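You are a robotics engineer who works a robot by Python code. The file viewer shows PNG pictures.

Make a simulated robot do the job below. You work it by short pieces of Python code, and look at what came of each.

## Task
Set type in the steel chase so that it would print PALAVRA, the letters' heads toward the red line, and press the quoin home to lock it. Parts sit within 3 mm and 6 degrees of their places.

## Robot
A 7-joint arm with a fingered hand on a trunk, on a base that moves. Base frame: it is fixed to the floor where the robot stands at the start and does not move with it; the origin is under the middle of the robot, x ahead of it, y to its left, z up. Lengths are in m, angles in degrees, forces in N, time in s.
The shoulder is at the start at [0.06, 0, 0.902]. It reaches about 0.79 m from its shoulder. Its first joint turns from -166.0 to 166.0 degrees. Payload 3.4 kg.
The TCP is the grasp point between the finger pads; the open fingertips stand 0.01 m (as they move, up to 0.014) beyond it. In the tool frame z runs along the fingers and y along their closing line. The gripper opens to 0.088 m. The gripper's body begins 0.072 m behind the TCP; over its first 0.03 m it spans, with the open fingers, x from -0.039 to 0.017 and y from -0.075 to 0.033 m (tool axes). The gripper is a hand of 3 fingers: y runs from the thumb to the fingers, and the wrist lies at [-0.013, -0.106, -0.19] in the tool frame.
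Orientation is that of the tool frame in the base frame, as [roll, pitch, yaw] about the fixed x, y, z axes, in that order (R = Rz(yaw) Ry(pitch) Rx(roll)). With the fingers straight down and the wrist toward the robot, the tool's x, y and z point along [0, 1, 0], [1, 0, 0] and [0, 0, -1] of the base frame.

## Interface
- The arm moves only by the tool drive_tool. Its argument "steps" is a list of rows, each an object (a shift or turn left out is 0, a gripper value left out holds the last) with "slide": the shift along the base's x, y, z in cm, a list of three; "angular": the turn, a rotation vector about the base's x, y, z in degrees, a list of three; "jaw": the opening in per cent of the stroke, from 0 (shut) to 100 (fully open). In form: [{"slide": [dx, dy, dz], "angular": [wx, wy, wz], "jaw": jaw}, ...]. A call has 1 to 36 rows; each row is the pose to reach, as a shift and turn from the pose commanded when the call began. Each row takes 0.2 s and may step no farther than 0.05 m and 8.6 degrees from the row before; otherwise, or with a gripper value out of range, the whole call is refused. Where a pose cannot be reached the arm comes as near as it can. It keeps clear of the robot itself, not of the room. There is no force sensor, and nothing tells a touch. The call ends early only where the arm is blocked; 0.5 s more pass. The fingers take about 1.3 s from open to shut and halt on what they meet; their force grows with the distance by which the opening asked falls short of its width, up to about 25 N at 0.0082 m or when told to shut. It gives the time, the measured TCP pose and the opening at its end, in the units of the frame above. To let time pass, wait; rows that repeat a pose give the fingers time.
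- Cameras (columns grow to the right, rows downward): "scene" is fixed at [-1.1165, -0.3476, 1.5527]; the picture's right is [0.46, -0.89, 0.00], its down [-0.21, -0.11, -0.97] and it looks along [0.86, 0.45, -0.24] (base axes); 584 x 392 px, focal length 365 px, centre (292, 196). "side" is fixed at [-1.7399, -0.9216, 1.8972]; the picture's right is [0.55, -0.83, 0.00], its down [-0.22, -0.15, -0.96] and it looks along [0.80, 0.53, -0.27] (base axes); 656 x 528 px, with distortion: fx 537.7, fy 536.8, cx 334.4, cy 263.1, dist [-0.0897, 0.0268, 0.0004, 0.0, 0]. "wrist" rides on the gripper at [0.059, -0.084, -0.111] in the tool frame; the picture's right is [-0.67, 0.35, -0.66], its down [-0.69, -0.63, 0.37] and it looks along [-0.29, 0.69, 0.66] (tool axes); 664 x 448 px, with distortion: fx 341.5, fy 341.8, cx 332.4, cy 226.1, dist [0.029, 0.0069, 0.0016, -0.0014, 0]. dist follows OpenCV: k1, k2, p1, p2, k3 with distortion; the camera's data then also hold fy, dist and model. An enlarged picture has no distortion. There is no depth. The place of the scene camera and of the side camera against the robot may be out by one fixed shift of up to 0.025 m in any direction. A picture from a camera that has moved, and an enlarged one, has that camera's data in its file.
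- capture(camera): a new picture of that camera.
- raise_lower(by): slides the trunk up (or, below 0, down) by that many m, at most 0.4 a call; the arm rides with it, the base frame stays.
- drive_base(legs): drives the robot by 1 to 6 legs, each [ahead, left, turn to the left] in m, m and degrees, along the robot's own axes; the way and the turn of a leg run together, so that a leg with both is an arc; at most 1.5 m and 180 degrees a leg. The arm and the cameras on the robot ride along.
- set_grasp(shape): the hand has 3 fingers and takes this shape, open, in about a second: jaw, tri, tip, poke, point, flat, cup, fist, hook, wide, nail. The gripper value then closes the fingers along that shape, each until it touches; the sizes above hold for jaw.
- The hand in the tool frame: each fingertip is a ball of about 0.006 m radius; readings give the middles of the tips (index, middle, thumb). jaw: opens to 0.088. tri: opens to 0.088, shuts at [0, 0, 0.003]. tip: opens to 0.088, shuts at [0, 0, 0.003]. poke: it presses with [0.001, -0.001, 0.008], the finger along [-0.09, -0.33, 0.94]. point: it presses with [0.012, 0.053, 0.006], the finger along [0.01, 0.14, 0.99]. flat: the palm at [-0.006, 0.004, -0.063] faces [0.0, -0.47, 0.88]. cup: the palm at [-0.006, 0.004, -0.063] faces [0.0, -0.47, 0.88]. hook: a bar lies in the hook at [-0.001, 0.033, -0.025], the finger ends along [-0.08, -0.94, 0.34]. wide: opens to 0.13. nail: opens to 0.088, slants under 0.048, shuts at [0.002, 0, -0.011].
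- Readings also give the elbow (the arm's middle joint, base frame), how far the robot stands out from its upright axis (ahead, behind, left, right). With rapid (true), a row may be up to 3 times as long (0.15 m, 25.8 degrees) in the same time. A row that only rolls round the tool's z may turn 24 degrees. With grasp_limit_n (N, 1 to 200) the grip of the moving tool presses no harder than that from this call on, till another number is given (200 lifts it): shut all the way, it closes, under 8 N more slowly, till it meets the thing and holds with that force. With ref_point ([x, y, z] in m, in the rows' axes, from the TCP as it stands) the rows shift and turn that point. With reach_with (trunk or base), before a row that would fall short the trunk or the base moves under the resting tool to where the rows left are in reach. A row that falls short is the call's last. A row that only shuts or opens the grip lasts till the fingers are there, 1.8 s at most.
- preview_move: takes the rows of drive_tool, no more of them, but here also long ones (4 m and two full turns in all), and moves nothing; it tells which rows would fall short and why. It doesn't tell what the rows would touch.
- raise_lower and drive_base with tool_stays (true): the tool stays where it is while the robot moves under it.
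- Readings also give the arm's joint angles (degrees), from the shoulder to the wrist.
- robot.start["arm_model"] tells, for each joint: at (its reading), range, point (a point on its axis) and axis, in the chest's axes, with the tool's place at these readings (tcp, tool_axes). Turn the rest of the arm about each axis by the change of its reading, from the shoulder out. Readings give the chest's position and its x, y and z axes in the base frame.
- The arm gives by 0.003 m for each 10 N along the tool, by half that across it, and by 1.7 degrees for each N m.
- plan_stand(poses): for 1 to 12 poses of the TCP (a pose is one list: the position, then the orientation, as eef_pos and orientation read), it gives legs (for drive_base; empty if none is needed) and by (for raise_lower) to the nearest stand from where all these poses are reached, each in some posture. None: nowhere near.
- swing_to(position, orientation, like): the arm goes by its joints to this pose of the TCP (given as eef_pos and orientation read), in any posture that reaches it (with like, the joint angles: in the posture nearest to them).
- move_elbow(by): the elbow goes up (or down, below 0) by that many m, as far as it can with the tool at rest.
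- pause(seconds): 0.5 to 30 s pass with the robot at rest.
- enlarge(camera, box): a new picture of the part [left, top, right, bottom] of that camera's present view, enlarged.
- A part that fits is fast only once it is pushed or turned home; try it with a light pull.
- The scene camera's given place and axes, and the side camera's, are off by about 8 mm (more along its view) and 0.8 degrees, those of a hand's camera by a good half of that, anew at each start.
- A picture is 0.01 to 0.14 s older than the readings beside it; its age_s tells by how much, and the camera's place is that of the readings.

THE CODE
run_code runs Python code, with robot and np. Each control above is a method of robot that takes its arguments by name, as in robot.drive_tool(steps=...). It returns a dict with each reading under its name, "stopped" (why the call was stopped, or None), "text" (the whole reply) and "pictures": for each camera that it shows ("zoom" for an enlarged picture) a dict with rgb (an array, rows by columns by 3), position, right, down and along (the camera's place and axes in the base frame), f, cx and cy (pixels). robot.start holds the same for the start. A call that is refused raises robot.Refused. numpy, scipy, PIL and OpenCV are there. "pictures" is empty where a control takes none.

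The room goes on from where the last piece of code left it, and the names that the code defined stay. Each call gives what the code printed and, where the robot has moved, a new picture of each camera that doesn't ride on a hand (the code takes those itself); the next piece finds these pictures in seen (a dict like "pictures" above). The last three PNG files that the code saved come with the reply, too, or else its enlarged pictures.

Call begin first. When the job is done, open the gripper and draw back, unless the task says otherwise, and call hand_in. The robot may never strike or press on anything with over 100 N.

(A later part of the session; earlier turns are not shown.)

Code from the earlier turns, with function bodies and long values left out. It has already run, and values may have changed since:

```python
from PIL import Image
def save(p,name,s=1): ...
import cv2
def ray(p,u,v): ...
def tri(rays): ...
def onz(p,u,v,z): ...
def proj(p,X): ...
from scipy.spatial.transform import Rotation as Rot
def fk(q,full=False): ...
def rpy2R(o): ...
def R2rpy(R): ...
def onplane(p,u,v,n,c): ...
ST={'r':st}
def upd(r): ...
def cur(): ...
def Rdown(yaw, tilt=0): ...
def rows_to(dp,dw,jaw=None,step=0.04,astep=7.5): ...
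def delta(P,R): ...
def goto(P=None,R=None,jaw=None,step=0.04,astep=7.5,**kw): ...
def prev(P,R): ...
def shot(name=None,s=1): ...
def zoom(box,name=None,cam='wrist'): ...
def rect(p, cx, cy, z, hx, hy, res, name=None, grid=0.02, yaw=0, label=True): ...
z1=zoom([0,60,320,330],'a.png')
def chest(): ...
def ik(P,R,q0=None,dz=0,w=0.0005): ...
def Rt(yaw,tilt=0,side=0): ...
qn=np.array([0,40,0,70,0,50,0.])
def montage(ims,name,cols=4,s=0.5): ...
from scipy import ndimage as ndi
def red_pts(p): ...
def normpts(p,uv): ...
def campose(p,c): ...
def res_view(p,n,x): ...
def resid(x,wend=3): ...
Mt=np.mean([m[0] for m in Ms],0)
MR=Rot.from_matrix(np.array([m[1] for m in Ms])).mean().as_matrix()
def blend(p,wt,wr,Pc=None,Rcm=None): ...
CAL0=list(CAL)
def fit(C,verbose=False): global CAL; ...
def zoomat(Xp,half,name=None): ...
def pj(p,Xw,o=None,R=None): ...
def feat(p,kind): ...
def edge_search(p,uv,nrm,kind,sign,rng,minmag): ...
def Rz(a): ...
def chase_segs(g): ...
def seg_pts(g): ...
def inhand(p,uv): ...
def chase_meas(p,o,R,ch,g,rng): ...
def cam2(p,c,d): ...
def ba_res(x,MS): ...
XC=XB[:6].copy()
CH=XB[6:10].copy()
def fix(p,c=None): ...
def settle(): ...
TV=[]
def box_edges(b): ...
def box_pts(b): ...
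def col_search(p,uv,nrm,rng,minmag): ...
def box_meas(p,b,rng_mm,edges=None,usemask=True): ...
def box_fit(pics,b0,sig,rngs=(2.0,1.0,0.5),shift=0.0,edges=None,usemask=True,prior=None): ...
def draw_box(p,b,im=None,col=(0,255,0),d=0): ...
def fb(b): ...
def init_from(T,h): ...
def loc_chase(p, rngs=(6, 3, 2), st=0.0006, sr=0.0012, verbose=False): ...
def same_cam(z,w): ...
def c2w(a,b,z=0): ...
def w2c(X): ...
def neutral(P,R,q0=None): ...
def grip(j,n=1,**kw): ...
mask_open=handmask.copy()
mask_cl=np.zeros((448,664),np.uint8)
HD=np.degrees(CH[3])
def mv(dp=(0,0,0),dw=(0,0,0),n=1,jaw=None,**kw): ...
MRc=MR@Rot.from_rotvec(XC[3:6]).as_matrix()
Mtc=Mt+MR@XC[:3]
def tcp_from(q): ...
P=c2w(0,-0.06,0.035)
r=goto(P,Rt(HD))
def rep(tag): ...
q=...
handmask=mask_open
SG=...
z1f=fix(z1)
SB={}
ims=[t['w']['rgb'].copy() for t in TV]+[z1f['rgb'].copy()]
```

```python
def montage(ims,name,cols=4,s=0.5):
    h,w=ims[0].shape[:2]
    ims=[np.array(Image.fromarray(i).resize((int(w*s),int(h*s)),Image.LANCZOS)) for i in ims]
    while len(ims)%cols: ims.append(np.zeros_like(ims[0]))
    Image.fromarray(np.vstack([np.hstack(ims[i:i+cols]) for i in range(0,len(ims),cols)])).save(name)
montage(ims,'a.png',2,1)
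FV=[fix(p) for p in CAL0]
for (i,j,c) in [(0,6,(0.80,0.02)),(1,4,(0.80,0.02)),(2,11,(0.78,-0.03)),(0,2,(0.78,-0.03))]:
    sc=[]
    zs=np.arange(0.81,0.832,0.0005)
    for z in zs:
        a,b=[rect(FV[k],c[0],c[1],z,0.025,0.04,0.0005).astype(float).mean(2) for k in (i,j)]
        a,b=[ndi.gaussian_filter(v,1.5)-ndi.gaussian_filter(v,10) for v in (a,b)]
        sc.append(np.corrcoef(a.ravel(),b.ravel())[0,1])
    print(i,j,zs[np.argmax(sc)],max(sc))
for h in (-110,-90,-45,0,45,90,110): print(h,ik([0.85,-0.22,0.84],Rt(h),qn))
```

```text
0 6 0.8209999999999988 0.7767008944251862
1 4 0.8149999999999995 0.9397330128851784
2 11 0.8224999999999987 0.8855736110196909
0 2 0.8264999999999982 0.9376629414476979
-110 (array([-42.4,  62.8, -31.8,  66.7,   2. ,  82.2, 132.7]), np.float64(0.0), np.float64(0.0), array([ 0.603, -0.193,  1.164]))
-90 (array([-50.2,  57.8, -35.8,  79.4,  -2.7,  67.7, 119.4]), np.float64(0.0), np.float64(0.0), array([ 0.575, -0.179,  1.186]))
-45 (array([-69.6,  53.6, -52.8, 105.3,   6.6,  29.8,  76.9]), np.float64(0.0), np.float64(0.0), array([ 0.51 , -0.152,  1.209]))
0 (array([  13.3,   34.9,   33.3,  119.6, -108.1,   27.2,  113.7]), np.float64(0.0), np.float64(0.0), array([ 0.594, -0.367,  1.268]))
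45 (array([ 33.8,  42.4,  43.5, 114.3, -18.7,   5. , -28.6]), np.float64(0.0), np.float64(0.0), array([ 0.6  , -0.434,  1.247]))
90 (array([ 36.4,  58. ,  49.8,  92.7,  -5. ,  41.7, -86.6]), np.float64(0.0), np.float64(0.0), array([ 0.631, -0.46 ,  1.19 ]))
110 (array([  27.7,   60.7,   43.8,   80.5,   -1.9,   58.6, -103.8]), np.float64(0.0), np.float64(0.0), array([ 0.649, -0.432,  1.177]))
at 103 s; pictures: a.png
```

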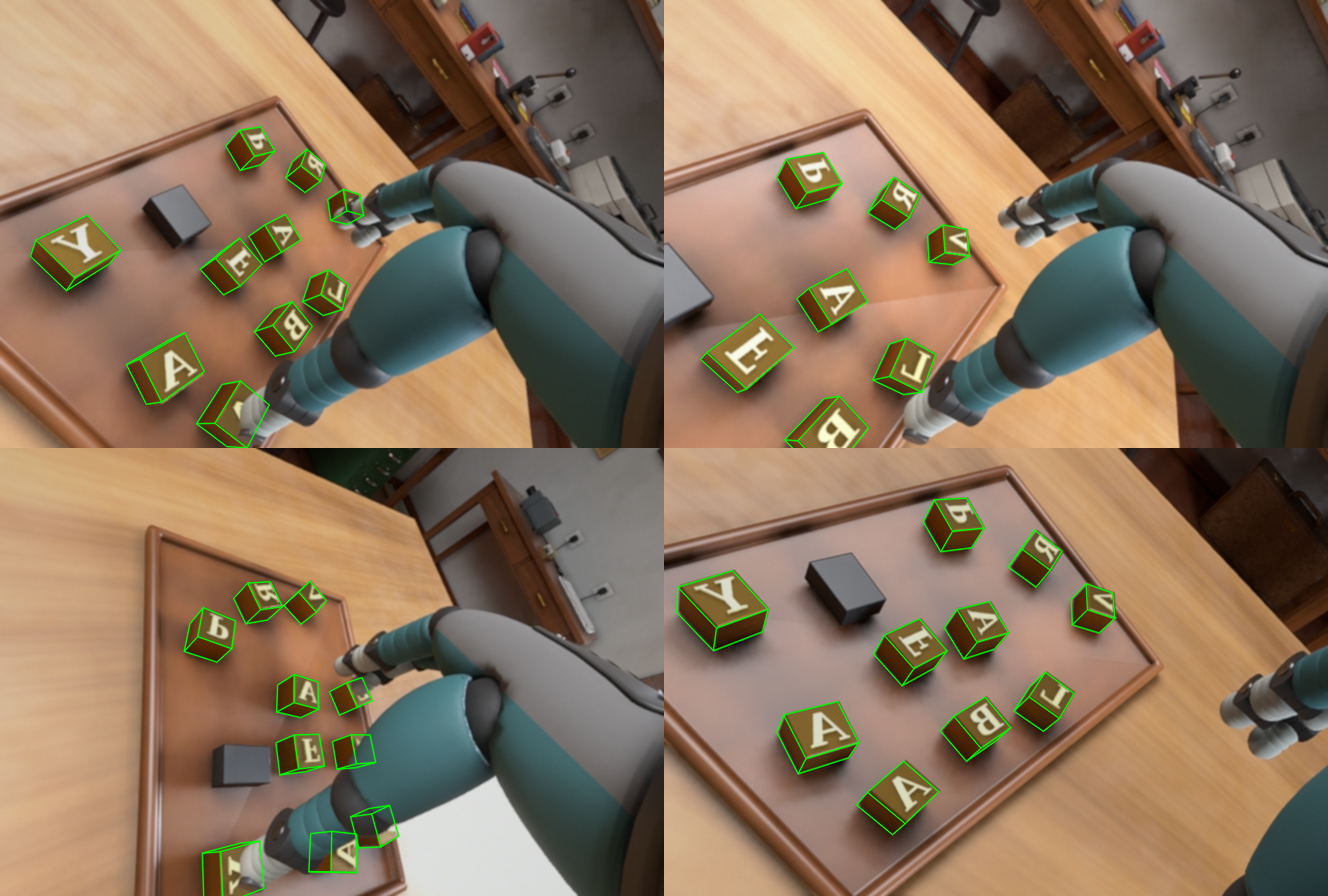

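```python
ZT=0.8492; TAB=0.821
r=upd(robot.raise_lower(by=-0.04)); print(r['eef_pos'],r['chest position'])
def gpose(b,head,dz,tilt=0,side=0,xoff=-0.002,yoff=0):
    R=Rt(head,tilt,side)
    # ball centres (tool z=+0.003) go dz above the top face's centre
    return b[:3]+[0,0,dz]-R@np.array([xoff,yoff,0.003]),R
P,R=gpose(SB['P'],-21.2,0.04); print(ik(P,R,qn),ik(P-[0,0,0.045],R,qn))
goto([0.80,-0.18,0.97],Rt(-10),jaw=42)
neutral([1.0,-0.38,0.97],R)
print(prev(P,R)); r=goto(P,R); print(r['joint angles'],r['grip_width'],r['fingertips']); settle()
zp=fix(zoomat(SB['P'][:3]+[0,0,0.01],80,'a.png'))
# profile of the fingers on the tool's x=0 plane
def toolview(p):
    q=dict(p); q.update(position=Mtc,right=MRc[:,0],down=MRc[:,1],along=MRc[:,2]); return q
def profile(p,x0,name):
    q=toolview(p); Rm=np.array([[0,0,-1],[0,1,0],[1,0,0.]])  # new x=-z (up), new y=y, new z=x
    q=dict(q,position=Rm@q['position'],right=Rm@q['right'],down=Rm@q['down'],along=Rm@q['along'])
    rect(q,0.01,0,x0,0.03,0.06,0.00012,name,grid=0.01)
profile(zp,0.0,'b.png')
```

```text
[0.6952, -0.0626, 0.8934] [0.3593, -0.3609, 1.0335]
(array([  0.5,  60.7, -12.9,  45.7,  -2.6,  39.4,  23.2]), np.float64(0.0), np.float64(0.0), array([ 0.663, -0.351,  1.132])) (array([ -0.2,  64.7, -14. ,  47.2,  -1.7,  34.2,  24.2]), np.float64(0.0), np.float64(0.0), array([ 0.669, -0.348,  1.115]))
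off by [-0.0024 -0.0016  0.0021] [-0.1968  0.0356  0.5   ] time: 105.8
eef_pos: [0.8024, -0.1784, 0.9679]
orientation: [180.0, -0.2, 79.5]
grip_width: 0.0347
shape: jaw
fingertips: [[0.0053, 0.0247, 0.0028], [-0.0086, 0.0231, 0.003], [0.0001, -0.025, 0.0034]]
joint angles: [-66.0, 3.8, -37.2, 118.4, -38.9, 36.7, 70.9]
elbow: [0.4569, -0.3208, 1.2898]
joints
swing [ -7.8  34.5 -16.3  75.9  -6.8  36.1  26.4] 0.0 0.0 -> [-7.8, 34.4, -16.8, 75.7, -5.6, 36.5, 25.1] [0.5931, -0.3316, 1.2256]
every row is in reach
fingertips at the last pose, as now bent (base frame): [[1.097, -0.408, 0.888], [1.091, -0.421, 0.889], [1.049, -0.395, 0.889]]
off by [ 0.0049 -0.002  -0.0001] [-0.0363 -0.0932  0.2   ] time: 110.1
eef_pos: [1.0689, -0.4016, 0.8923]
orientation: [-179.9, 0.0, 68.6]
grip_width: 0.035
shape: jaw
fingertips: [[0.0053, 0.0247, 0.0028], [-0.0086, 0.0231, 0.003], [0.0001, -0.025, 0.0034]]
joint angles: [-0.4, 58.3, -13.8, 49.3, -2.2, 38.4, 23.3]
elbow: [0.6605, -0.3467, 1.1402]
joints al
[-0.4, 58.3, -13.8, 49.3, -2.2, 38.4, 23.3] 0.035 [[0.0053, 0.0247, 0.0028], [-0.0086, 0.0231, 0.003], [0.0001, -0.025, 0.0034]]
at 111 s; pictures: scene, side, a.png, b.png
```

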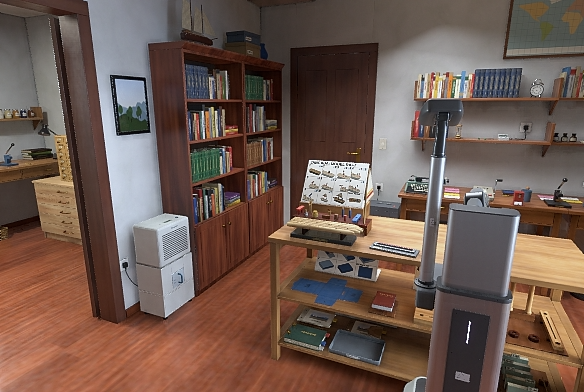

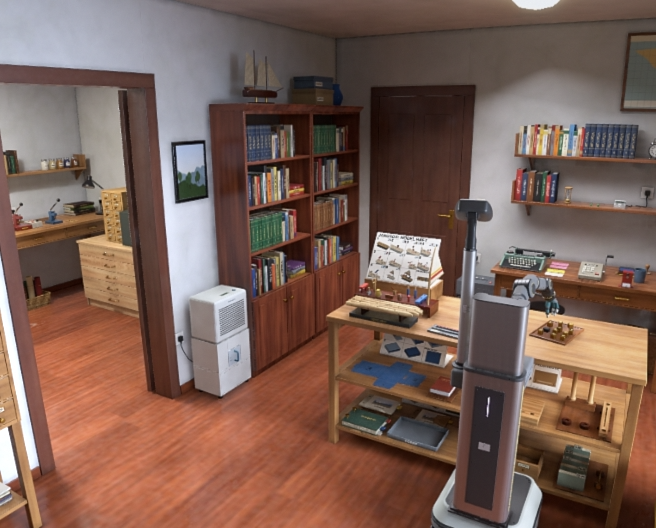

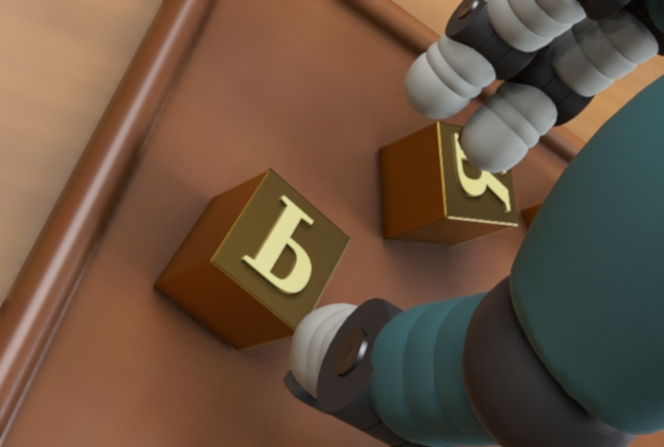

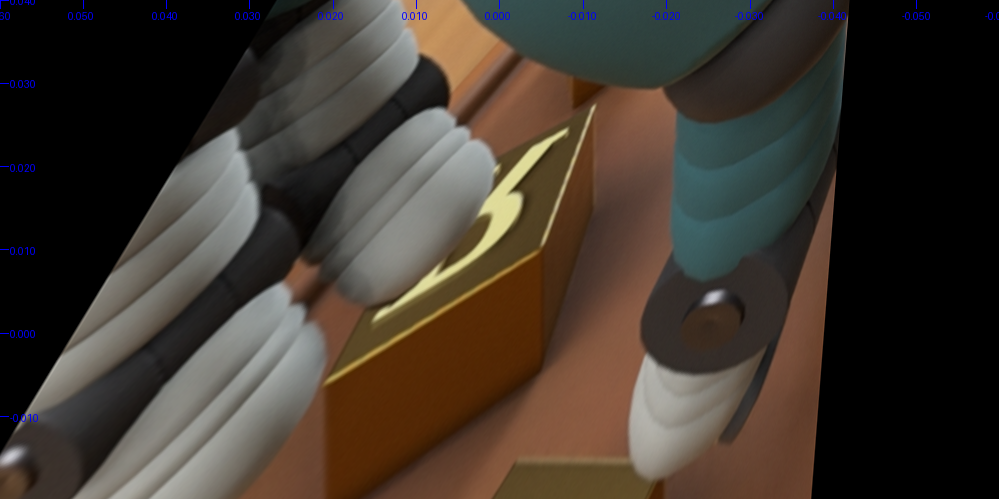

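```python
def dyn_mask():
    # hand mask for the present opening
    m=np.zeros((448,664),np.uint8)
    cv2.fillPoly(m,[np.array([(375,182),(430,152),(520,158),(664,225),(664,448),(545,448),(492,338),(440,362),(385,390),(350,386),(335,345),(350,300),(372,265),(350,230)],np.int32)],1)
    pp=toolview(dict(f=341.5,fy=341.8,cx=332.4,cy=226.1,dist=CAL0[0]['dist']))
    T=np.array(ST['r']['fingertips'])
    for t,end,rad in zip(T,[(365,215),(385,240),(352,350)],(15,15,19)):
        u=pj(pp,t)[0]; cv2.line(m,tuple(int(v) for v in u),end,1,2*rad)
    return m
def look(b,half=60,name=None,sig=(.004,.004,0,.2,0,0,0),rngs=(3,2,1,.5),edges=range(8)):
    z=fix(zoomat(b[:3]-[0,0,0.005],half)); z['mask']=dyn_mask()
    bb,i=box_fit([z],b,sig,rngs,edges=edges)
    im=draw_box(z,bb); tv=toolview(z)
    for t in ST['r']['fingertips']:
        u=pj(tv,np.array(t))[0]; rad=z['f']*0.006/((np.array(t)-Mtc)@MRc[:,2]); cv2.circle(im,(int(u[0]),int(u[1])),int(rad),(0,255,255),1,cv2.LINE_AA)
    z['ov']=im
    if name: Image.fromarray(im).save(name)
    p,R=tcp_from(z); z['rel']=R.T@(bb[:3]-p)
    print(fb(bb),i['n'],i['mad'],'in tool mm',(z['rel']*1000).round(1))
    return bb,z
def servo(z,P,R,n=None,maxrot=True):
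    p,Rc=tcp_from(z); dp=P-p; dw=Rot.from_matrix(R@Rc.T).as_rotvec(degrees=True)
    n=n or int(max(1,np.ceil(np.linalg.norm(dp)/0.012),np.ceil(np.linalg.norm(dw)/5)))
    return mv(dp,dw,n)
def wrap(a): return (a+180)%360-180
def near_head(b,h): 
    y=np.degrees(b[3]); return y+90*np.round((h-y)/90)
b,z=look(SB['P']); o1=z['ov']
h=near_head(b,-21); servo(z,*gpose(b,h,0.014)); settle()
b,z=look(b); o2=z['ov']
montage([o1,o2],'a.png',2,1)
```

```text
xyz 1.0729 -0.4055 0.8492 yaw 158.15 size 22.00 22.00 22.00 76 0.099 in tool mm [-1.9  4.8 43.5]
xyz 1.0719 -0.4057 0.8492 yaw 158.39 size 22.00 22.00 22.00 57 0.085 in tool mm [-1.4 -2.4 17. ]
at 112 s; pictures: scene, side, a.png
```

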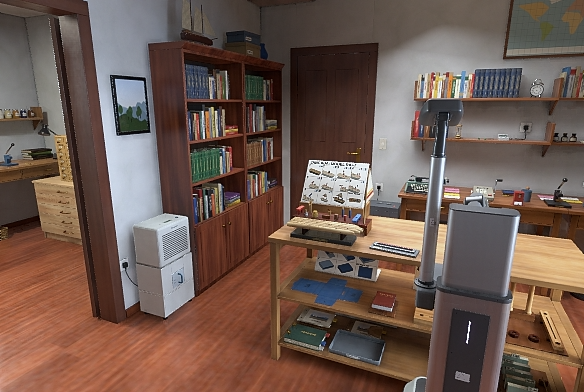

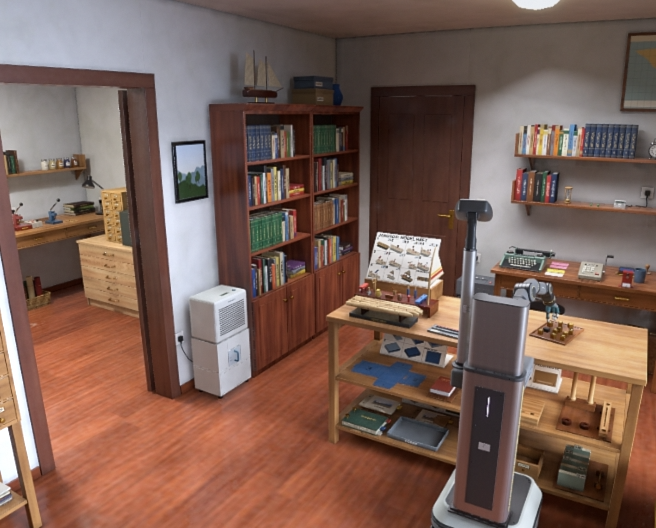

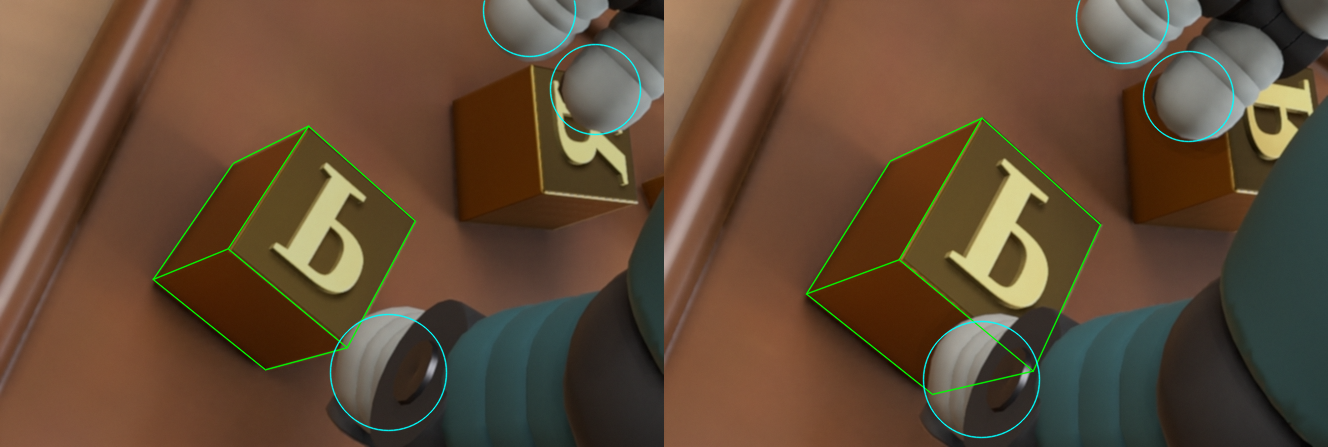

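```python
h=near_head(b,-21); servo(z,*gpose(b,h,-0.006)); settle()
b,z=look(b); o1=z['ov']
ok=abs(z['rel'][0]+0.002)<0.002 and abs(z['rel'][1])<0.003 and abs(z['rel'][2]+0.003)<0.002
print(ok)
if ok:
    r=grip(0,grasp_limit_n=10); print(r['grip_width'],r['fingertips'])
    b,z=look(b); o2=z['ov']
    r=mv([0,0,0.032],n=4); r=mv([0,0,0.04],n=2); print(r['grip_width'],r['fingertips'])
    zh=fix(zoomat(cur()[0]-[0,0,0.008],60))
    montage([o1,o2,zh['rgb']],'a.png',2,1)
```

```text
xyz 1.0730 -0.4050 0.8492 yaw 158.03 size 22.00 22.00 22.00 62 0.056 in tool mm [-2.  -1.2 -2.6]
True
0.0189 [[0.0047, 0.0156, 0.0029], [-0.0106, 0.0163, 0.0034], [-0.0009, -0.0138, 0.0023]]
xyz 1.0738 -0.4058 0.8492 yaw 164.47 size 22.00 22.00 22.00 31 0.072 in tool mm [-2.4 -0.3 -2.9]
0.0183 [[0.0036, 0.0163, 0.004], [-0.0094, 0.0159, 0.0031], [-0.0009, -0.0138, 0.0023]]
at 118 s; pictures: scene, side, a.png
```

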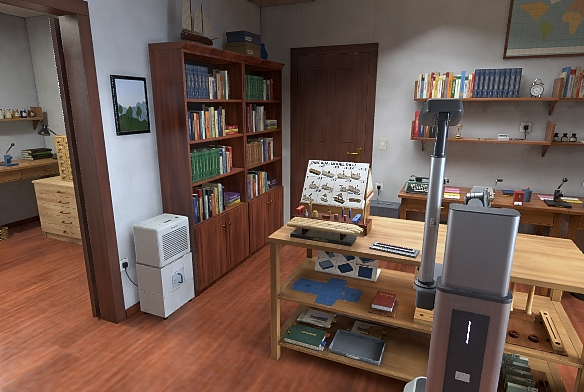

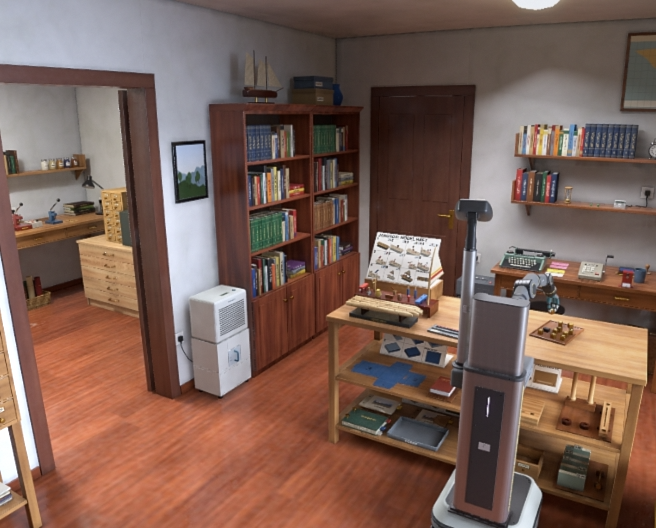

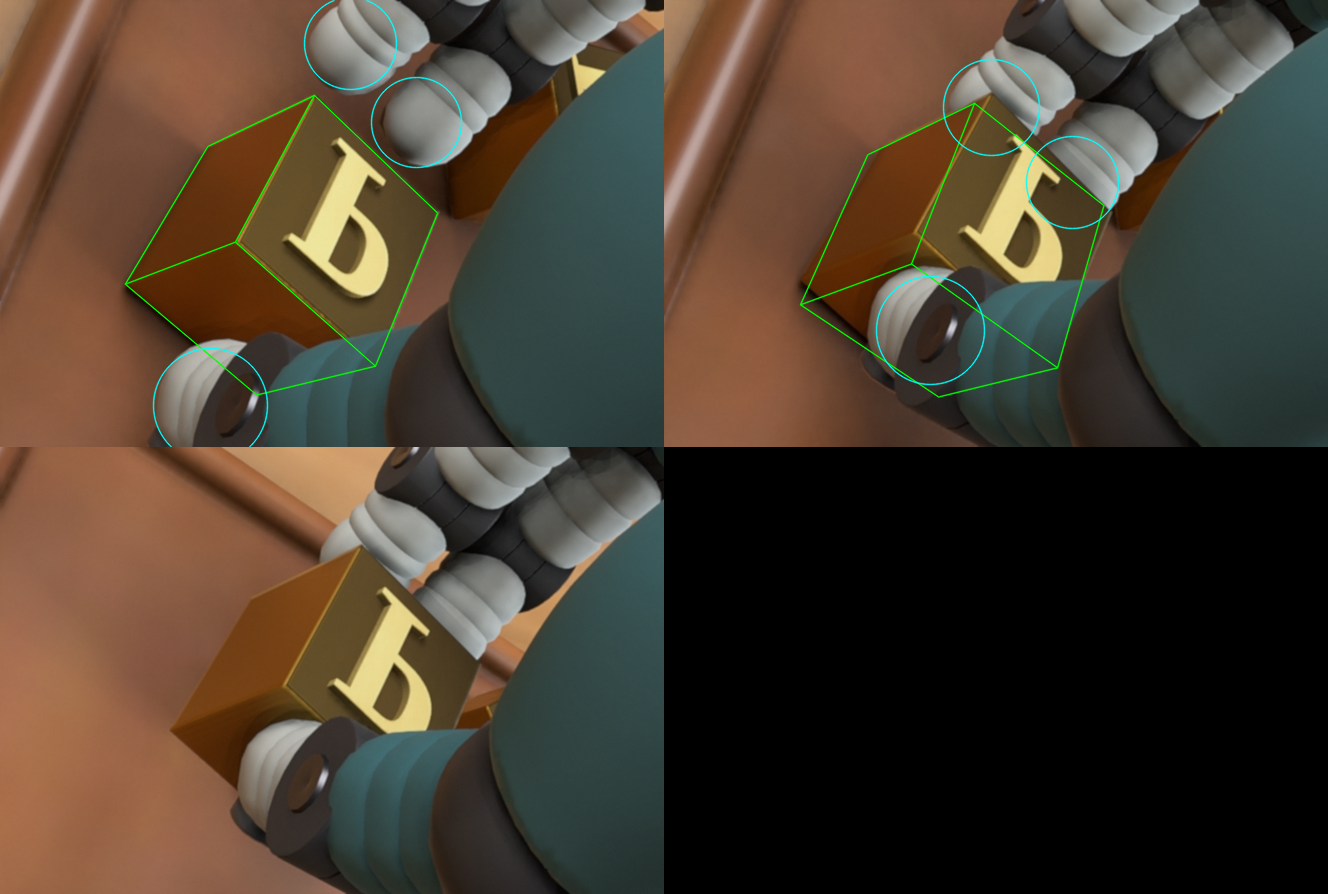

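```python
RH=Rt(0)
def handview(p):
    q={k:v for k,v in p.items() if k in('rgb','f','fy','cx','cy','dist','mask')}; Rc=RH@MRc
    q.update(position=RH@Mtc,right=Rc[:,0],down=Rc[:,1],along=Rc[:,2]); return q
def dyn_mask(fingers=True):
    m=np.zeros((448,664),np.uint8)
    cv2.fillPoly(m,[np.array([(385,182),(430,152),(520,158),(664,225),(664,448),(545,448),(492,338),(440,362),(385,390),(350,386),(337,345),(352,308),(362,285),(385,258)],np.int32)],1)
    pp=toolview(dict(f=341.5,fy=341.8,cx=332.4,cy=226.1,dist=CAL0[0]['dist']))
    T=np.array(ST['r']['fingertips'])
    u=pj(pp,T[2])[0]+[1,-1]; cv2.line(m,tuple(int(round(v)) for v in u),(352,346),1,37); cv2.line(m,tuple(int(round(v)) for v in u+[12,-2]),(355,340),1,37)
    if fingers:
        for t,end in zip(T[:2],[(365,215),(385,240)]):
            u=pj(pp,t)[0]; cv2.line(m,tuple(int(v) for v in u),end,1,26)
    return m
def inhand_fit(b0,z=None,sig=(.003,.003,.003,.1,0,0,0,.1,.1),rngs=(1.5,1,.6,.35),name=None):
    if z is None: z=fix(zoomat(cur()[0]-[0,0,0.006],50))
    z['mask']=dyn_mask(False); hv=handview(z)
    best=None
    rs=np.random.RandomState(0)
    for k in range(6):
        b1=np.array(b0,float)
        if k: b1[:3]+=rs.randn(3)*0.0008; b1[[3,7,8]]+=rs.randn(3)*0.03
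        b,i=box_fit([hv],b1,sig,rngs,prior=b0)
        M,n,ok,sc=box_meas(hv,b,0.35); e=((pj(hv,box_pts(b))-M)*n).sum(1)/sc
        score=(ok&(np.abs(e)<0.15)).sum()
        if best is None or score>best[0]: best=(score,b,i)
    score,b,i=best
    z['ov']=draw_box(hv,b); print('in hand:',fb(b),score,i['n'],i['mad'])
    if name: Image.fromarray(z['ov']).save(name)
    return b,z
bh,z=inhand_fit([0,-0.002,0.003,0,.022,.022,.022,0,0],zh); o1=z['ov']
bh2,z=inhand_fit(bh,zh,sig=(.003,.003,.003,.1,0,0,.002,.1,.1)); o2=z['ov']
bh3,z=inhand_fit(bh); o3=z['ov']
hv=handview(z); uv=np.stack(np.meshgrid(np.arange(664),np.arange(447)),-1).reshape(-1,2).astype(float); mm=inhand(hv,uv).reshape(447,664)
o4=z['rgb'].copy(); o4[mm]=o4[mm]//2+[100,0,0]
montage([o1,o2,o3,o4],'a.png',2,1)
```

```text
in hand: xyz 0.0008 -0.0024 0.0034 yaw -1.80 size 22.00 22.00 22.00 tilt 0.63 1.71 81 86 0.029
in hand: xyz 0.0021 -0.0032 0.0019 yaw -1.45 size 22.00 22.00 22.98 tilt 0.10 0.95 83 86 0.024
in hand: xyz 0.0008 -0.0024 0.0035 yaw -1.81 size 22.00 22.00 22.00 tilt 0.61 1.74 81 86 0.024
at 118 s; pictures: a.png
```

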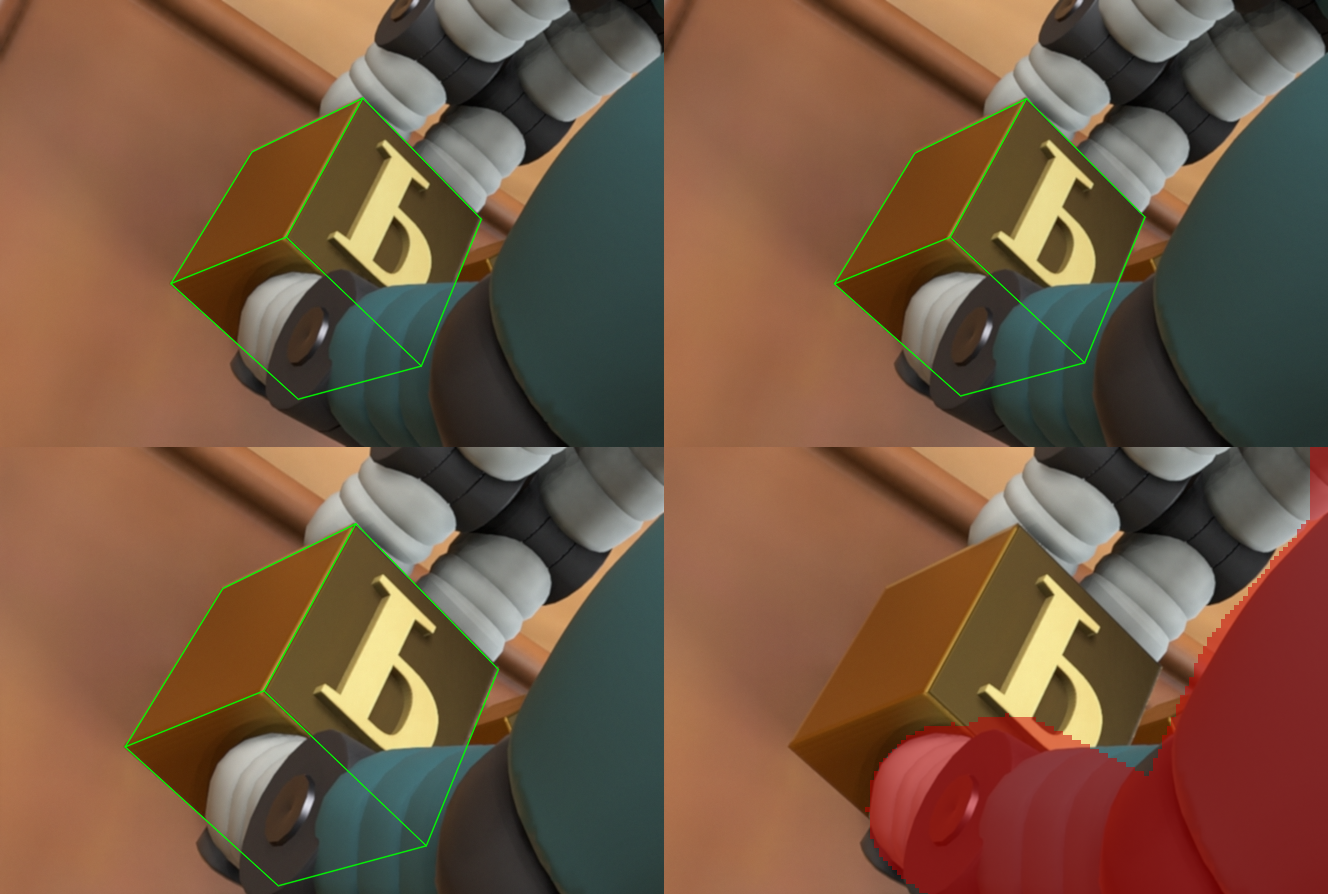

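```python
def boxR(b): return Rz(b[3]) if len(b)<9 else Rot.from_rotvec([b[7],b[8],0]).as_matrix()@Rz(b[3])
def place_pose(bh,topc,head,extra=None):
    # tool pose that puts the held box (hand-frame fit bh) level, its hand-frame x axis along head, top centre at topc
    Rb=Rz(np.radians(head)) if extra is None else extra@Rz(np.radians(head))
    RHw=Rb@boxR(bh).T
    return np.array(topc)-RHw@bh[:3],RHw@RH
STG=np.array([0.85,-0.22])
P,R=place_pose(bh3,[*STG,TAB+0.022+0.06],-90)
print(prev(P,R)); r=goto(P,R,step=0.03,astep=6); print(r['joint angles'],r['grip_width'])
P,R=place_pose(bh3,[*STG,TAB+0.022+0.008],-90)
r=goto(P,R,step=0.015); settle(); print(r['joint angles'],r['eef_pos'],P)
bh4,z=inhand_fit(bh3,name='a.png')
```

```text
every row is in reach
fingertips at the last pose, as now bent (base frame): [[0.857, -0.236, 0.897], [0.844, -0.237, 0.897], [0.852, -0.206, 0.897]]
[-54.1, 48.5, -42.3, 77.9, -5.6, 78.2, 112.3] 0.0157
[-53.2, 53.6, -40.1, 79.3, -3.8, 72.7, 115.0] [0.8524, -0.2199, 0.8479] [ 0.8523 -0.2192  0.8475]
in hand: xyz 0.0009 -0.0021 0.0031 yaw -1.05 size 22.00 22.00 22.00 tilt -0.79 2.91 79 88 0.043
at 123 s; pictures: scene, side, a.png
```

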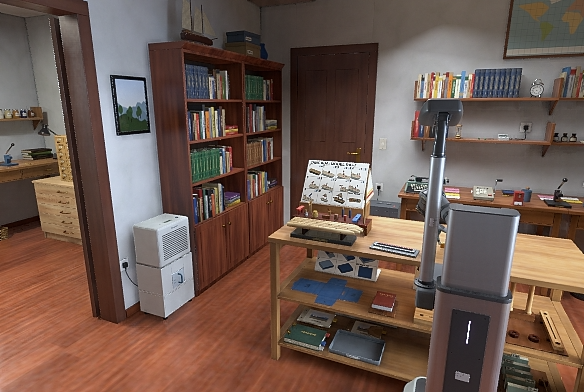

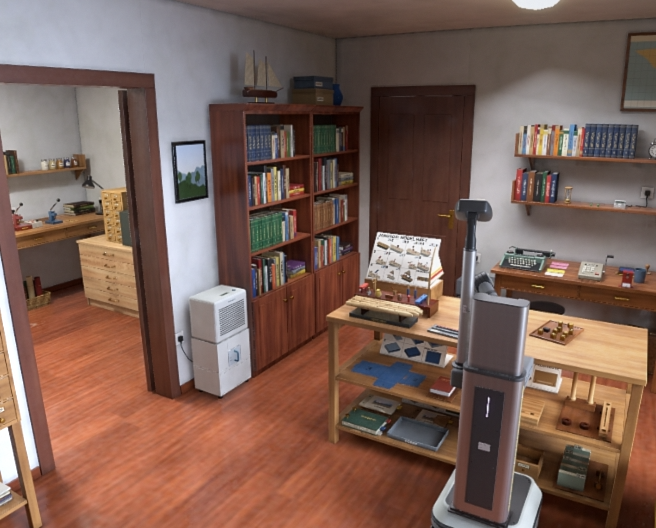

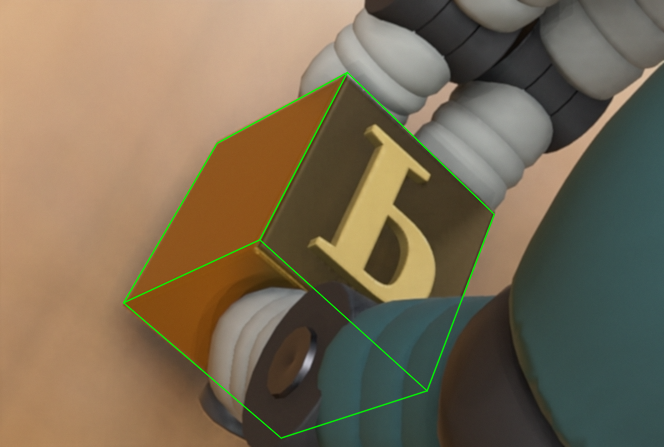

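```python
HB=[240,235,390,336]
def hz(): return fix(zoom([235,240,383,340]))
def letter_shift(z0,z1):
    # movement of the raised letter between two in-hand pictures, in px
    a=z0['rgb'].astype(np.float32).mean(2);b=z1['rgb'].astype(np.float32).mean(2)
    im=z0['rgb'].astype(int); m=(im[...,0]>150)&(im[...,1]>0.78*im[...,0])&(im[...,2]<0.72*im[...,0])&(im[...,1]-im[...,2]>45)
    lab,n=ndi.label(m); k=np.argmax(np.bincount(lab.ravel())[1:])+1; m=ndi.binary_dilation(lab==k,iterations=6).astype(np.uint8)
    W=np.eye(2,3,dtype=np.float32)
    try: cc,W=cv2.findTransformECC(a,b,W,cv2.MOTION_TRANSLATION,(3,50,1e-5),m,5)
    except Exception as e: return None
    return W[:,2].round(1)
z0=hz(); zs=[z0]
for k in range(4):
    r=mv([0,0,-0.002],n=1); z=hz(); zs.append(z); sft=letter_shift(z0,z); print(r['eef_pos'],r['grip_width'],sft)
    if sft is None or np.linalg.norm(sft)>3: break
montage([z['rgb'] for z in zs],'a.png',3,0.66)
```

```text
[0.8529, -0.2193, 0.8446] 0.0174 [-1.3  0.7]
[0.8524, -0.2208, 0.8432] 0.018 [-2.5  0.3]
[0.8521, -0.2203, 0.8431] 0.018 [-2.5  0.3]
[0.8523, -0.2205, 0.8415] 0.018 [-0.8  0.3]
at 126 s; pictures: scene, side, a.png
```

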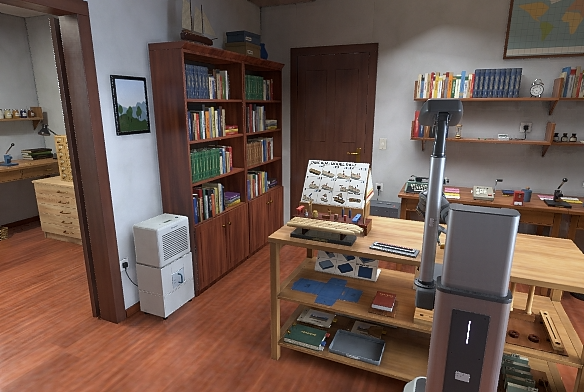

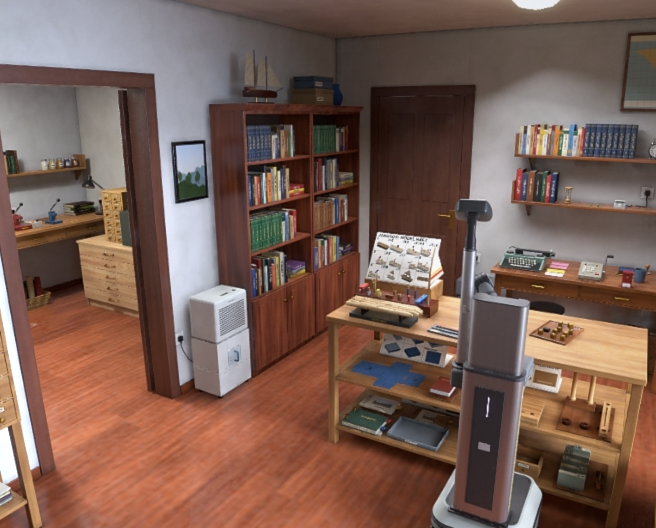

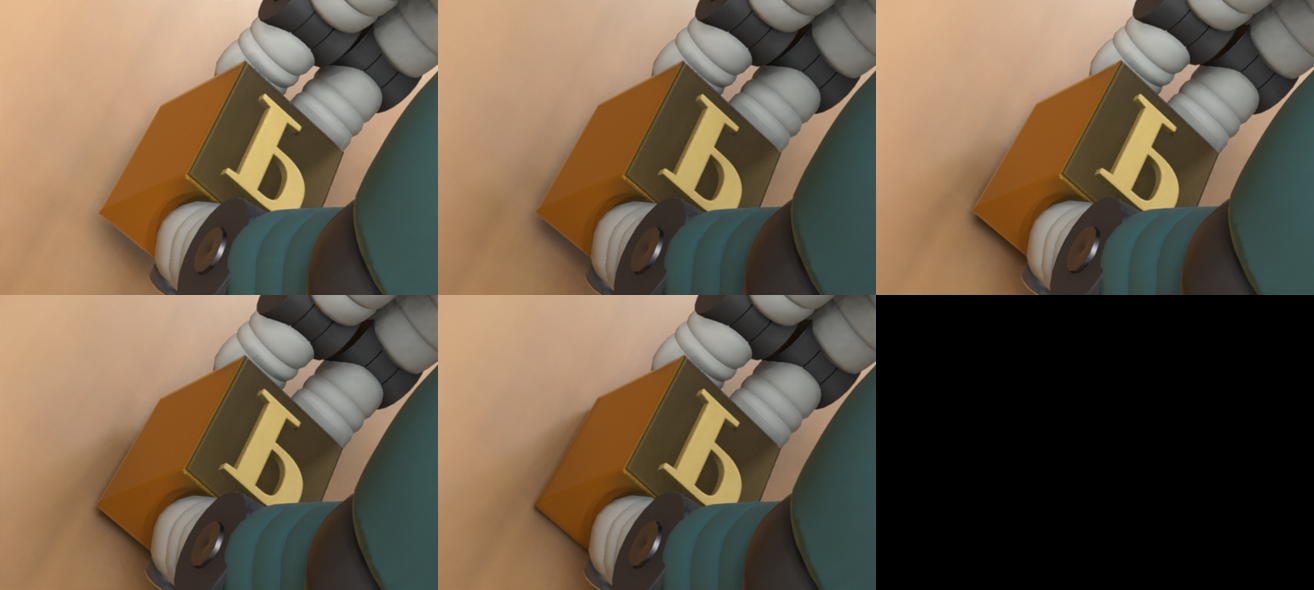

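```python
mv([0,0,0.001]); r=grip(45); print(r['grip_width'],r['eef_pos'])
mv([0,0,0.04],n=4); settle()
TAB=0.8235
b=np.array([0.85,-0.22,0.846,np.radians(90),.022,.022,.022])
b,z=look(b); PV=[z]
for hd in (-40,20,90):
    P,R=gpose(b,hd,0.04)
    t=prev(P,R); 
    if not t.startswith('every'): print(t); break
    r=goto(P,R); settle(); print(r['joint angles'])
    b,z=look(b); PV.append(z)
bb,i=box_fit(PV,b,[.004,.004,.004,.2,.002,.002,0],(1.5,1,.5,.3),shift=0.0005,edges=range(8)); print(fb(bb),i['n'],i['mad'],i['d']*1000)
montage([draw_box(p,bb,d=d) for p,d in zip(PV,i['d'])],'a.png',2,1)
montage([p['rgb'] for p in PV],'b.png',2,1)
```

```text
0.0382 [0.8505, -0.2207, 0.8405]
xyz 0.8507 -0.2218 0.8460 yaw 90.09 size 22.00 22.00 22.00 85 0.14 in tool mm [-3.   0.8 35.7]
off by [0.0023 0.0005 0.0022] [-0.3337 -0.2421 -0.0003] time: 131.4
eef_pos: [0.8497, -0.2208, 0.8868]
orientation: [-179.6, -0.1, 50.0]
grip_width: 0.0381
shape: jaw
fingertips: [[0.005, 0.0236, 0.0031], [-0.0088, 0.0261, 0.0027], [-0.001, -0.0267, 0.0025]]
joint angles: [-60.9, 29.6, -41.6, 107.5, -24.4, 38.1, 87.4]
elbow: [0.5044, -0.2302, 1.2439]
joi
[-60.9, 29.6, -41.6, 107.5, -24.4, 38.1, 87.4]
xyz 0.8491 -0.2200 0.8460 yaw 92.07 size 22.00 22.00 22.00 56 0.047 in tool mm [-0.2 -0.4 41.1]
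[3.0, 14.9, 15.8, 119.8, -6.3, 8.9, 0.7]
xyz 0.8486 -0.2216 0.8460 yaw 92.29 size 22.00 22.00 22.00 78 0.142 in tool mm [-3.9 -0.8 45.4]
[45.4, 53.1, 64.9, 93.4, -12.2, 51.5, -75.0]
xyz 0.8495 -0.2229 0.8460 yaw 91.77 size 22.00 22.00 22.00 92 0.146 in tool mm [-2.7 -2.5 43.4]
xyz 0.8500 -0.2225 0.8438 yaw 91.60 size 21.76 21.85 22.00 307 0.029 [[-0.0841  0.4913 -0.1781]
 [ 0.1069 -0.4515  0.5976]
 [-0.0948 -0.0995  0.5333]
 [ 0.0714  0.043  -0.9169]]
at 138 s; pictures: scene, side, a.png, b.png
```

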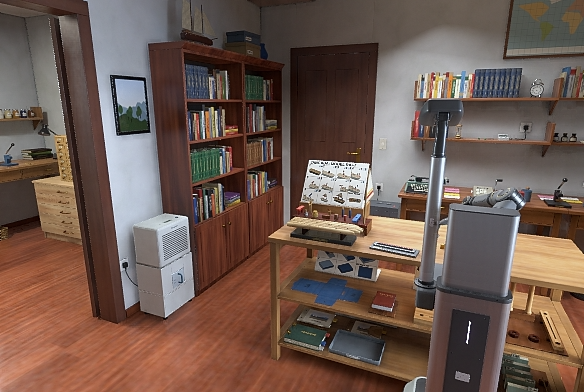

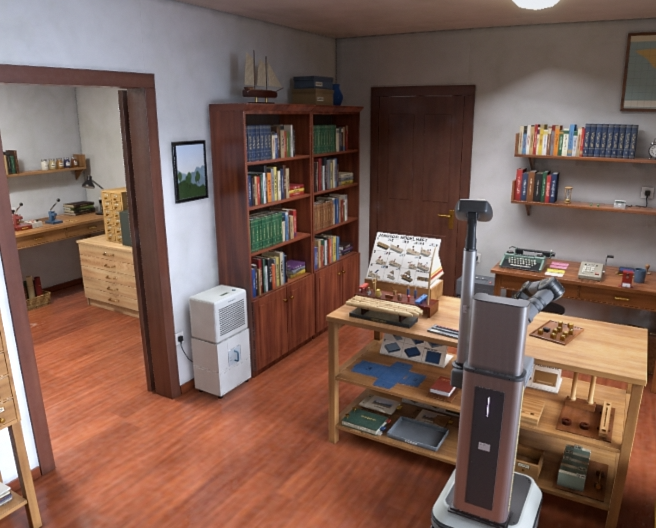

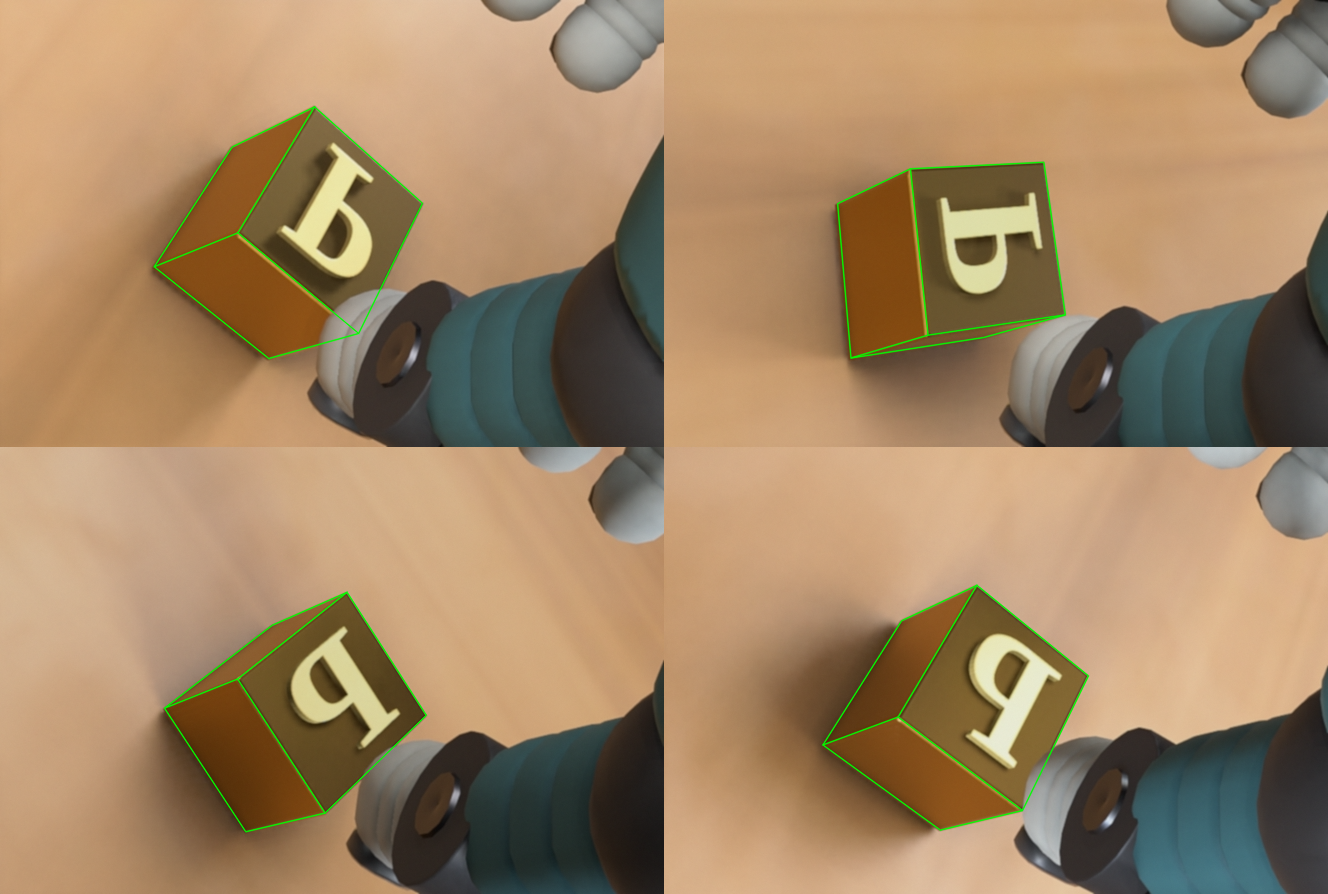

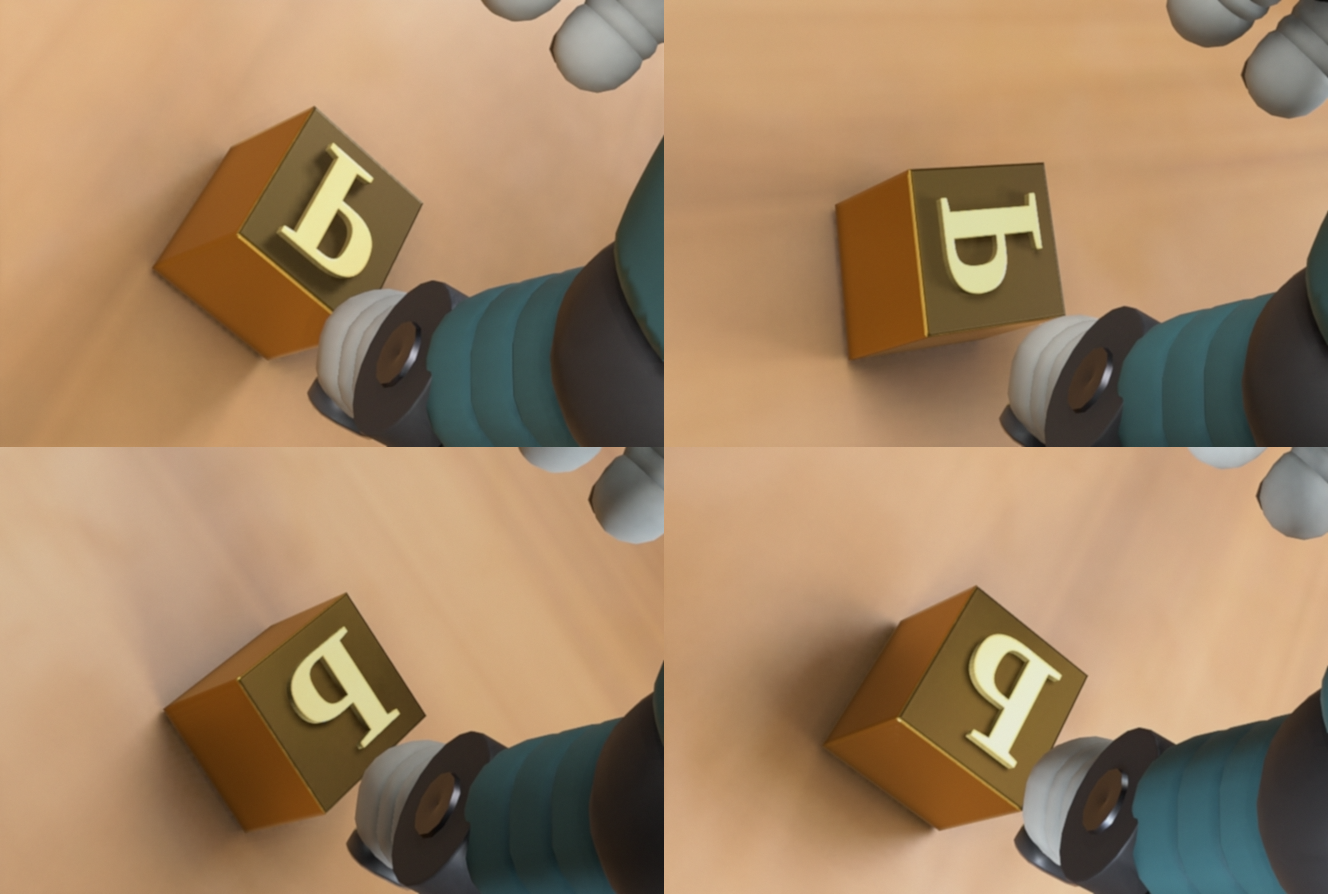

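```python
ZS=0.8445
def pick(b,h0,depth=0.0045,tilt=0,side=0,force=12,yoff=0,close=True):
    ov=[]
    b,z=look(b); ov.append(z['ov'])
    servo(z,*gpose(b,near_head(b,h0),0.013,tilt,side,yoff=yoff)); settle()
    b,z=look(b); 
    P,R=gpose(b,near_head(b,h0),0.013,tilt,side,yoff=yoff); e=P-tcp_from(z)[0]
    if np.linalg.norm(e[:2])>0.0025:
        servo(z,P,R); settle(); b,z=look(b)
    ov.append(z['ov'])
    for k in range(4):
        servo(z,*gpose(b,near_head(b,h0),-depth,tilt,side,yoff=yoff)); settle()
        b,z=look(b,rngs=(2,1,.5)); P,R=gpose(b,near_head(b,h0),-depth,tilt,side,yoff=yoff); e=R.T@(P-tcp_from(z)[0])
        if abs(e[0])<0.0013 and abs(e[1])<0.002 and abs(e[2])<0.0009: break
    ov.append(z['ov']); print('grasp error',(e*1000).round(1))
    p,Rc=tcp_from(z); RHw=Rc@RH.T
    Rb=RHw.T@Rz(np.radians(near_head(b,h0))); 
    yaw=np.arctan2(Rb[1,0],Rb[0,0]); tv=Rot.from_matrix(Rb@Rz(-yaw)).as_rotvec()
    bh=np.r_[RHw.T@(b[:3]-p),yaw,b[4:7],tv[:2]]
    if not close or np.abs(e).max()>0.003:
        montage(ov,'a.png',2,1); return None
    r=grip(0,grasp_limit_n=force); print(r['grip_width'],r['fingertips'])
    mv([0,0,0.024],n=3); r=mv([0,0,0.04],n=2); print(r['grip_width'],r['fingertips']); print('expected',fb(bh))
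    bh[0]=0.0008
    bh2,z=inhand_fit(bh,sig=(.002,.001,.0003,.1,0,0,0,.1,.1)); ov.append(z['ov'])
    montage(ov,'a.png',2,1)
    return bh2
b=bb.copy(); b[2]=ZS; b[4:7]=0.022
bh=pick(b,91)
```

```text
xyz 0.8500 -0.2223 0.8445 yaw 91.69 size 22.00 22.00 22.00 92 0.063 in tool mm [-3.2 -1.9 44.9]
xyz 0.8499 -0.2227 0.8445 yaw 91.32 size 22.00 22.00 22.00 78 0.051 in tool mm [-0.9 -0.7 15.1]
xyz 0.8499 -0.2229 0.8445 yaw 91.07 size 22.00 22.00 22.00 78 0.101 in tool mm [-2.6 -0.6 -3.1]
xyz 0.8510 -0.2222 0.8445 yaw 91.10 size 22.00 22.00 22.00 79 0.043 in tool mm [-2.7  0.4  0. ]
xyz 0.8510 -0.2225 0.8445 yaw 91.21 size 22.00 22.00 22.00 78 0.092 in tool mm [-2.1 -1.1 -2. ]
grasp error [-0.1 -1.1 -0.5]
0.0167 [[0.0048, 0.0151, 0.0026], [-0.0089, 0.015, 0.0034], [0.0001, -0.0145, 0.0035]]
0.0156 [[0.0044, 0.0139, 0.0037], [-0.0089, 0.015, 0.0034], [0.0001, -0.0145, 0.0035]]
expected xyz -0.0011 -0.0021 0.0020 yaw 0.20 size 22.00 22.00 22.00 tilt -0.31 -0.08
in hand: xyz 0.0001 -0.0022 0.0016 yaw 0.05 size 22.00 22.00 22.00 tilt 0.10 2.80 73 83 0.046
at 147 s; pictures: scene, side, a.png
```

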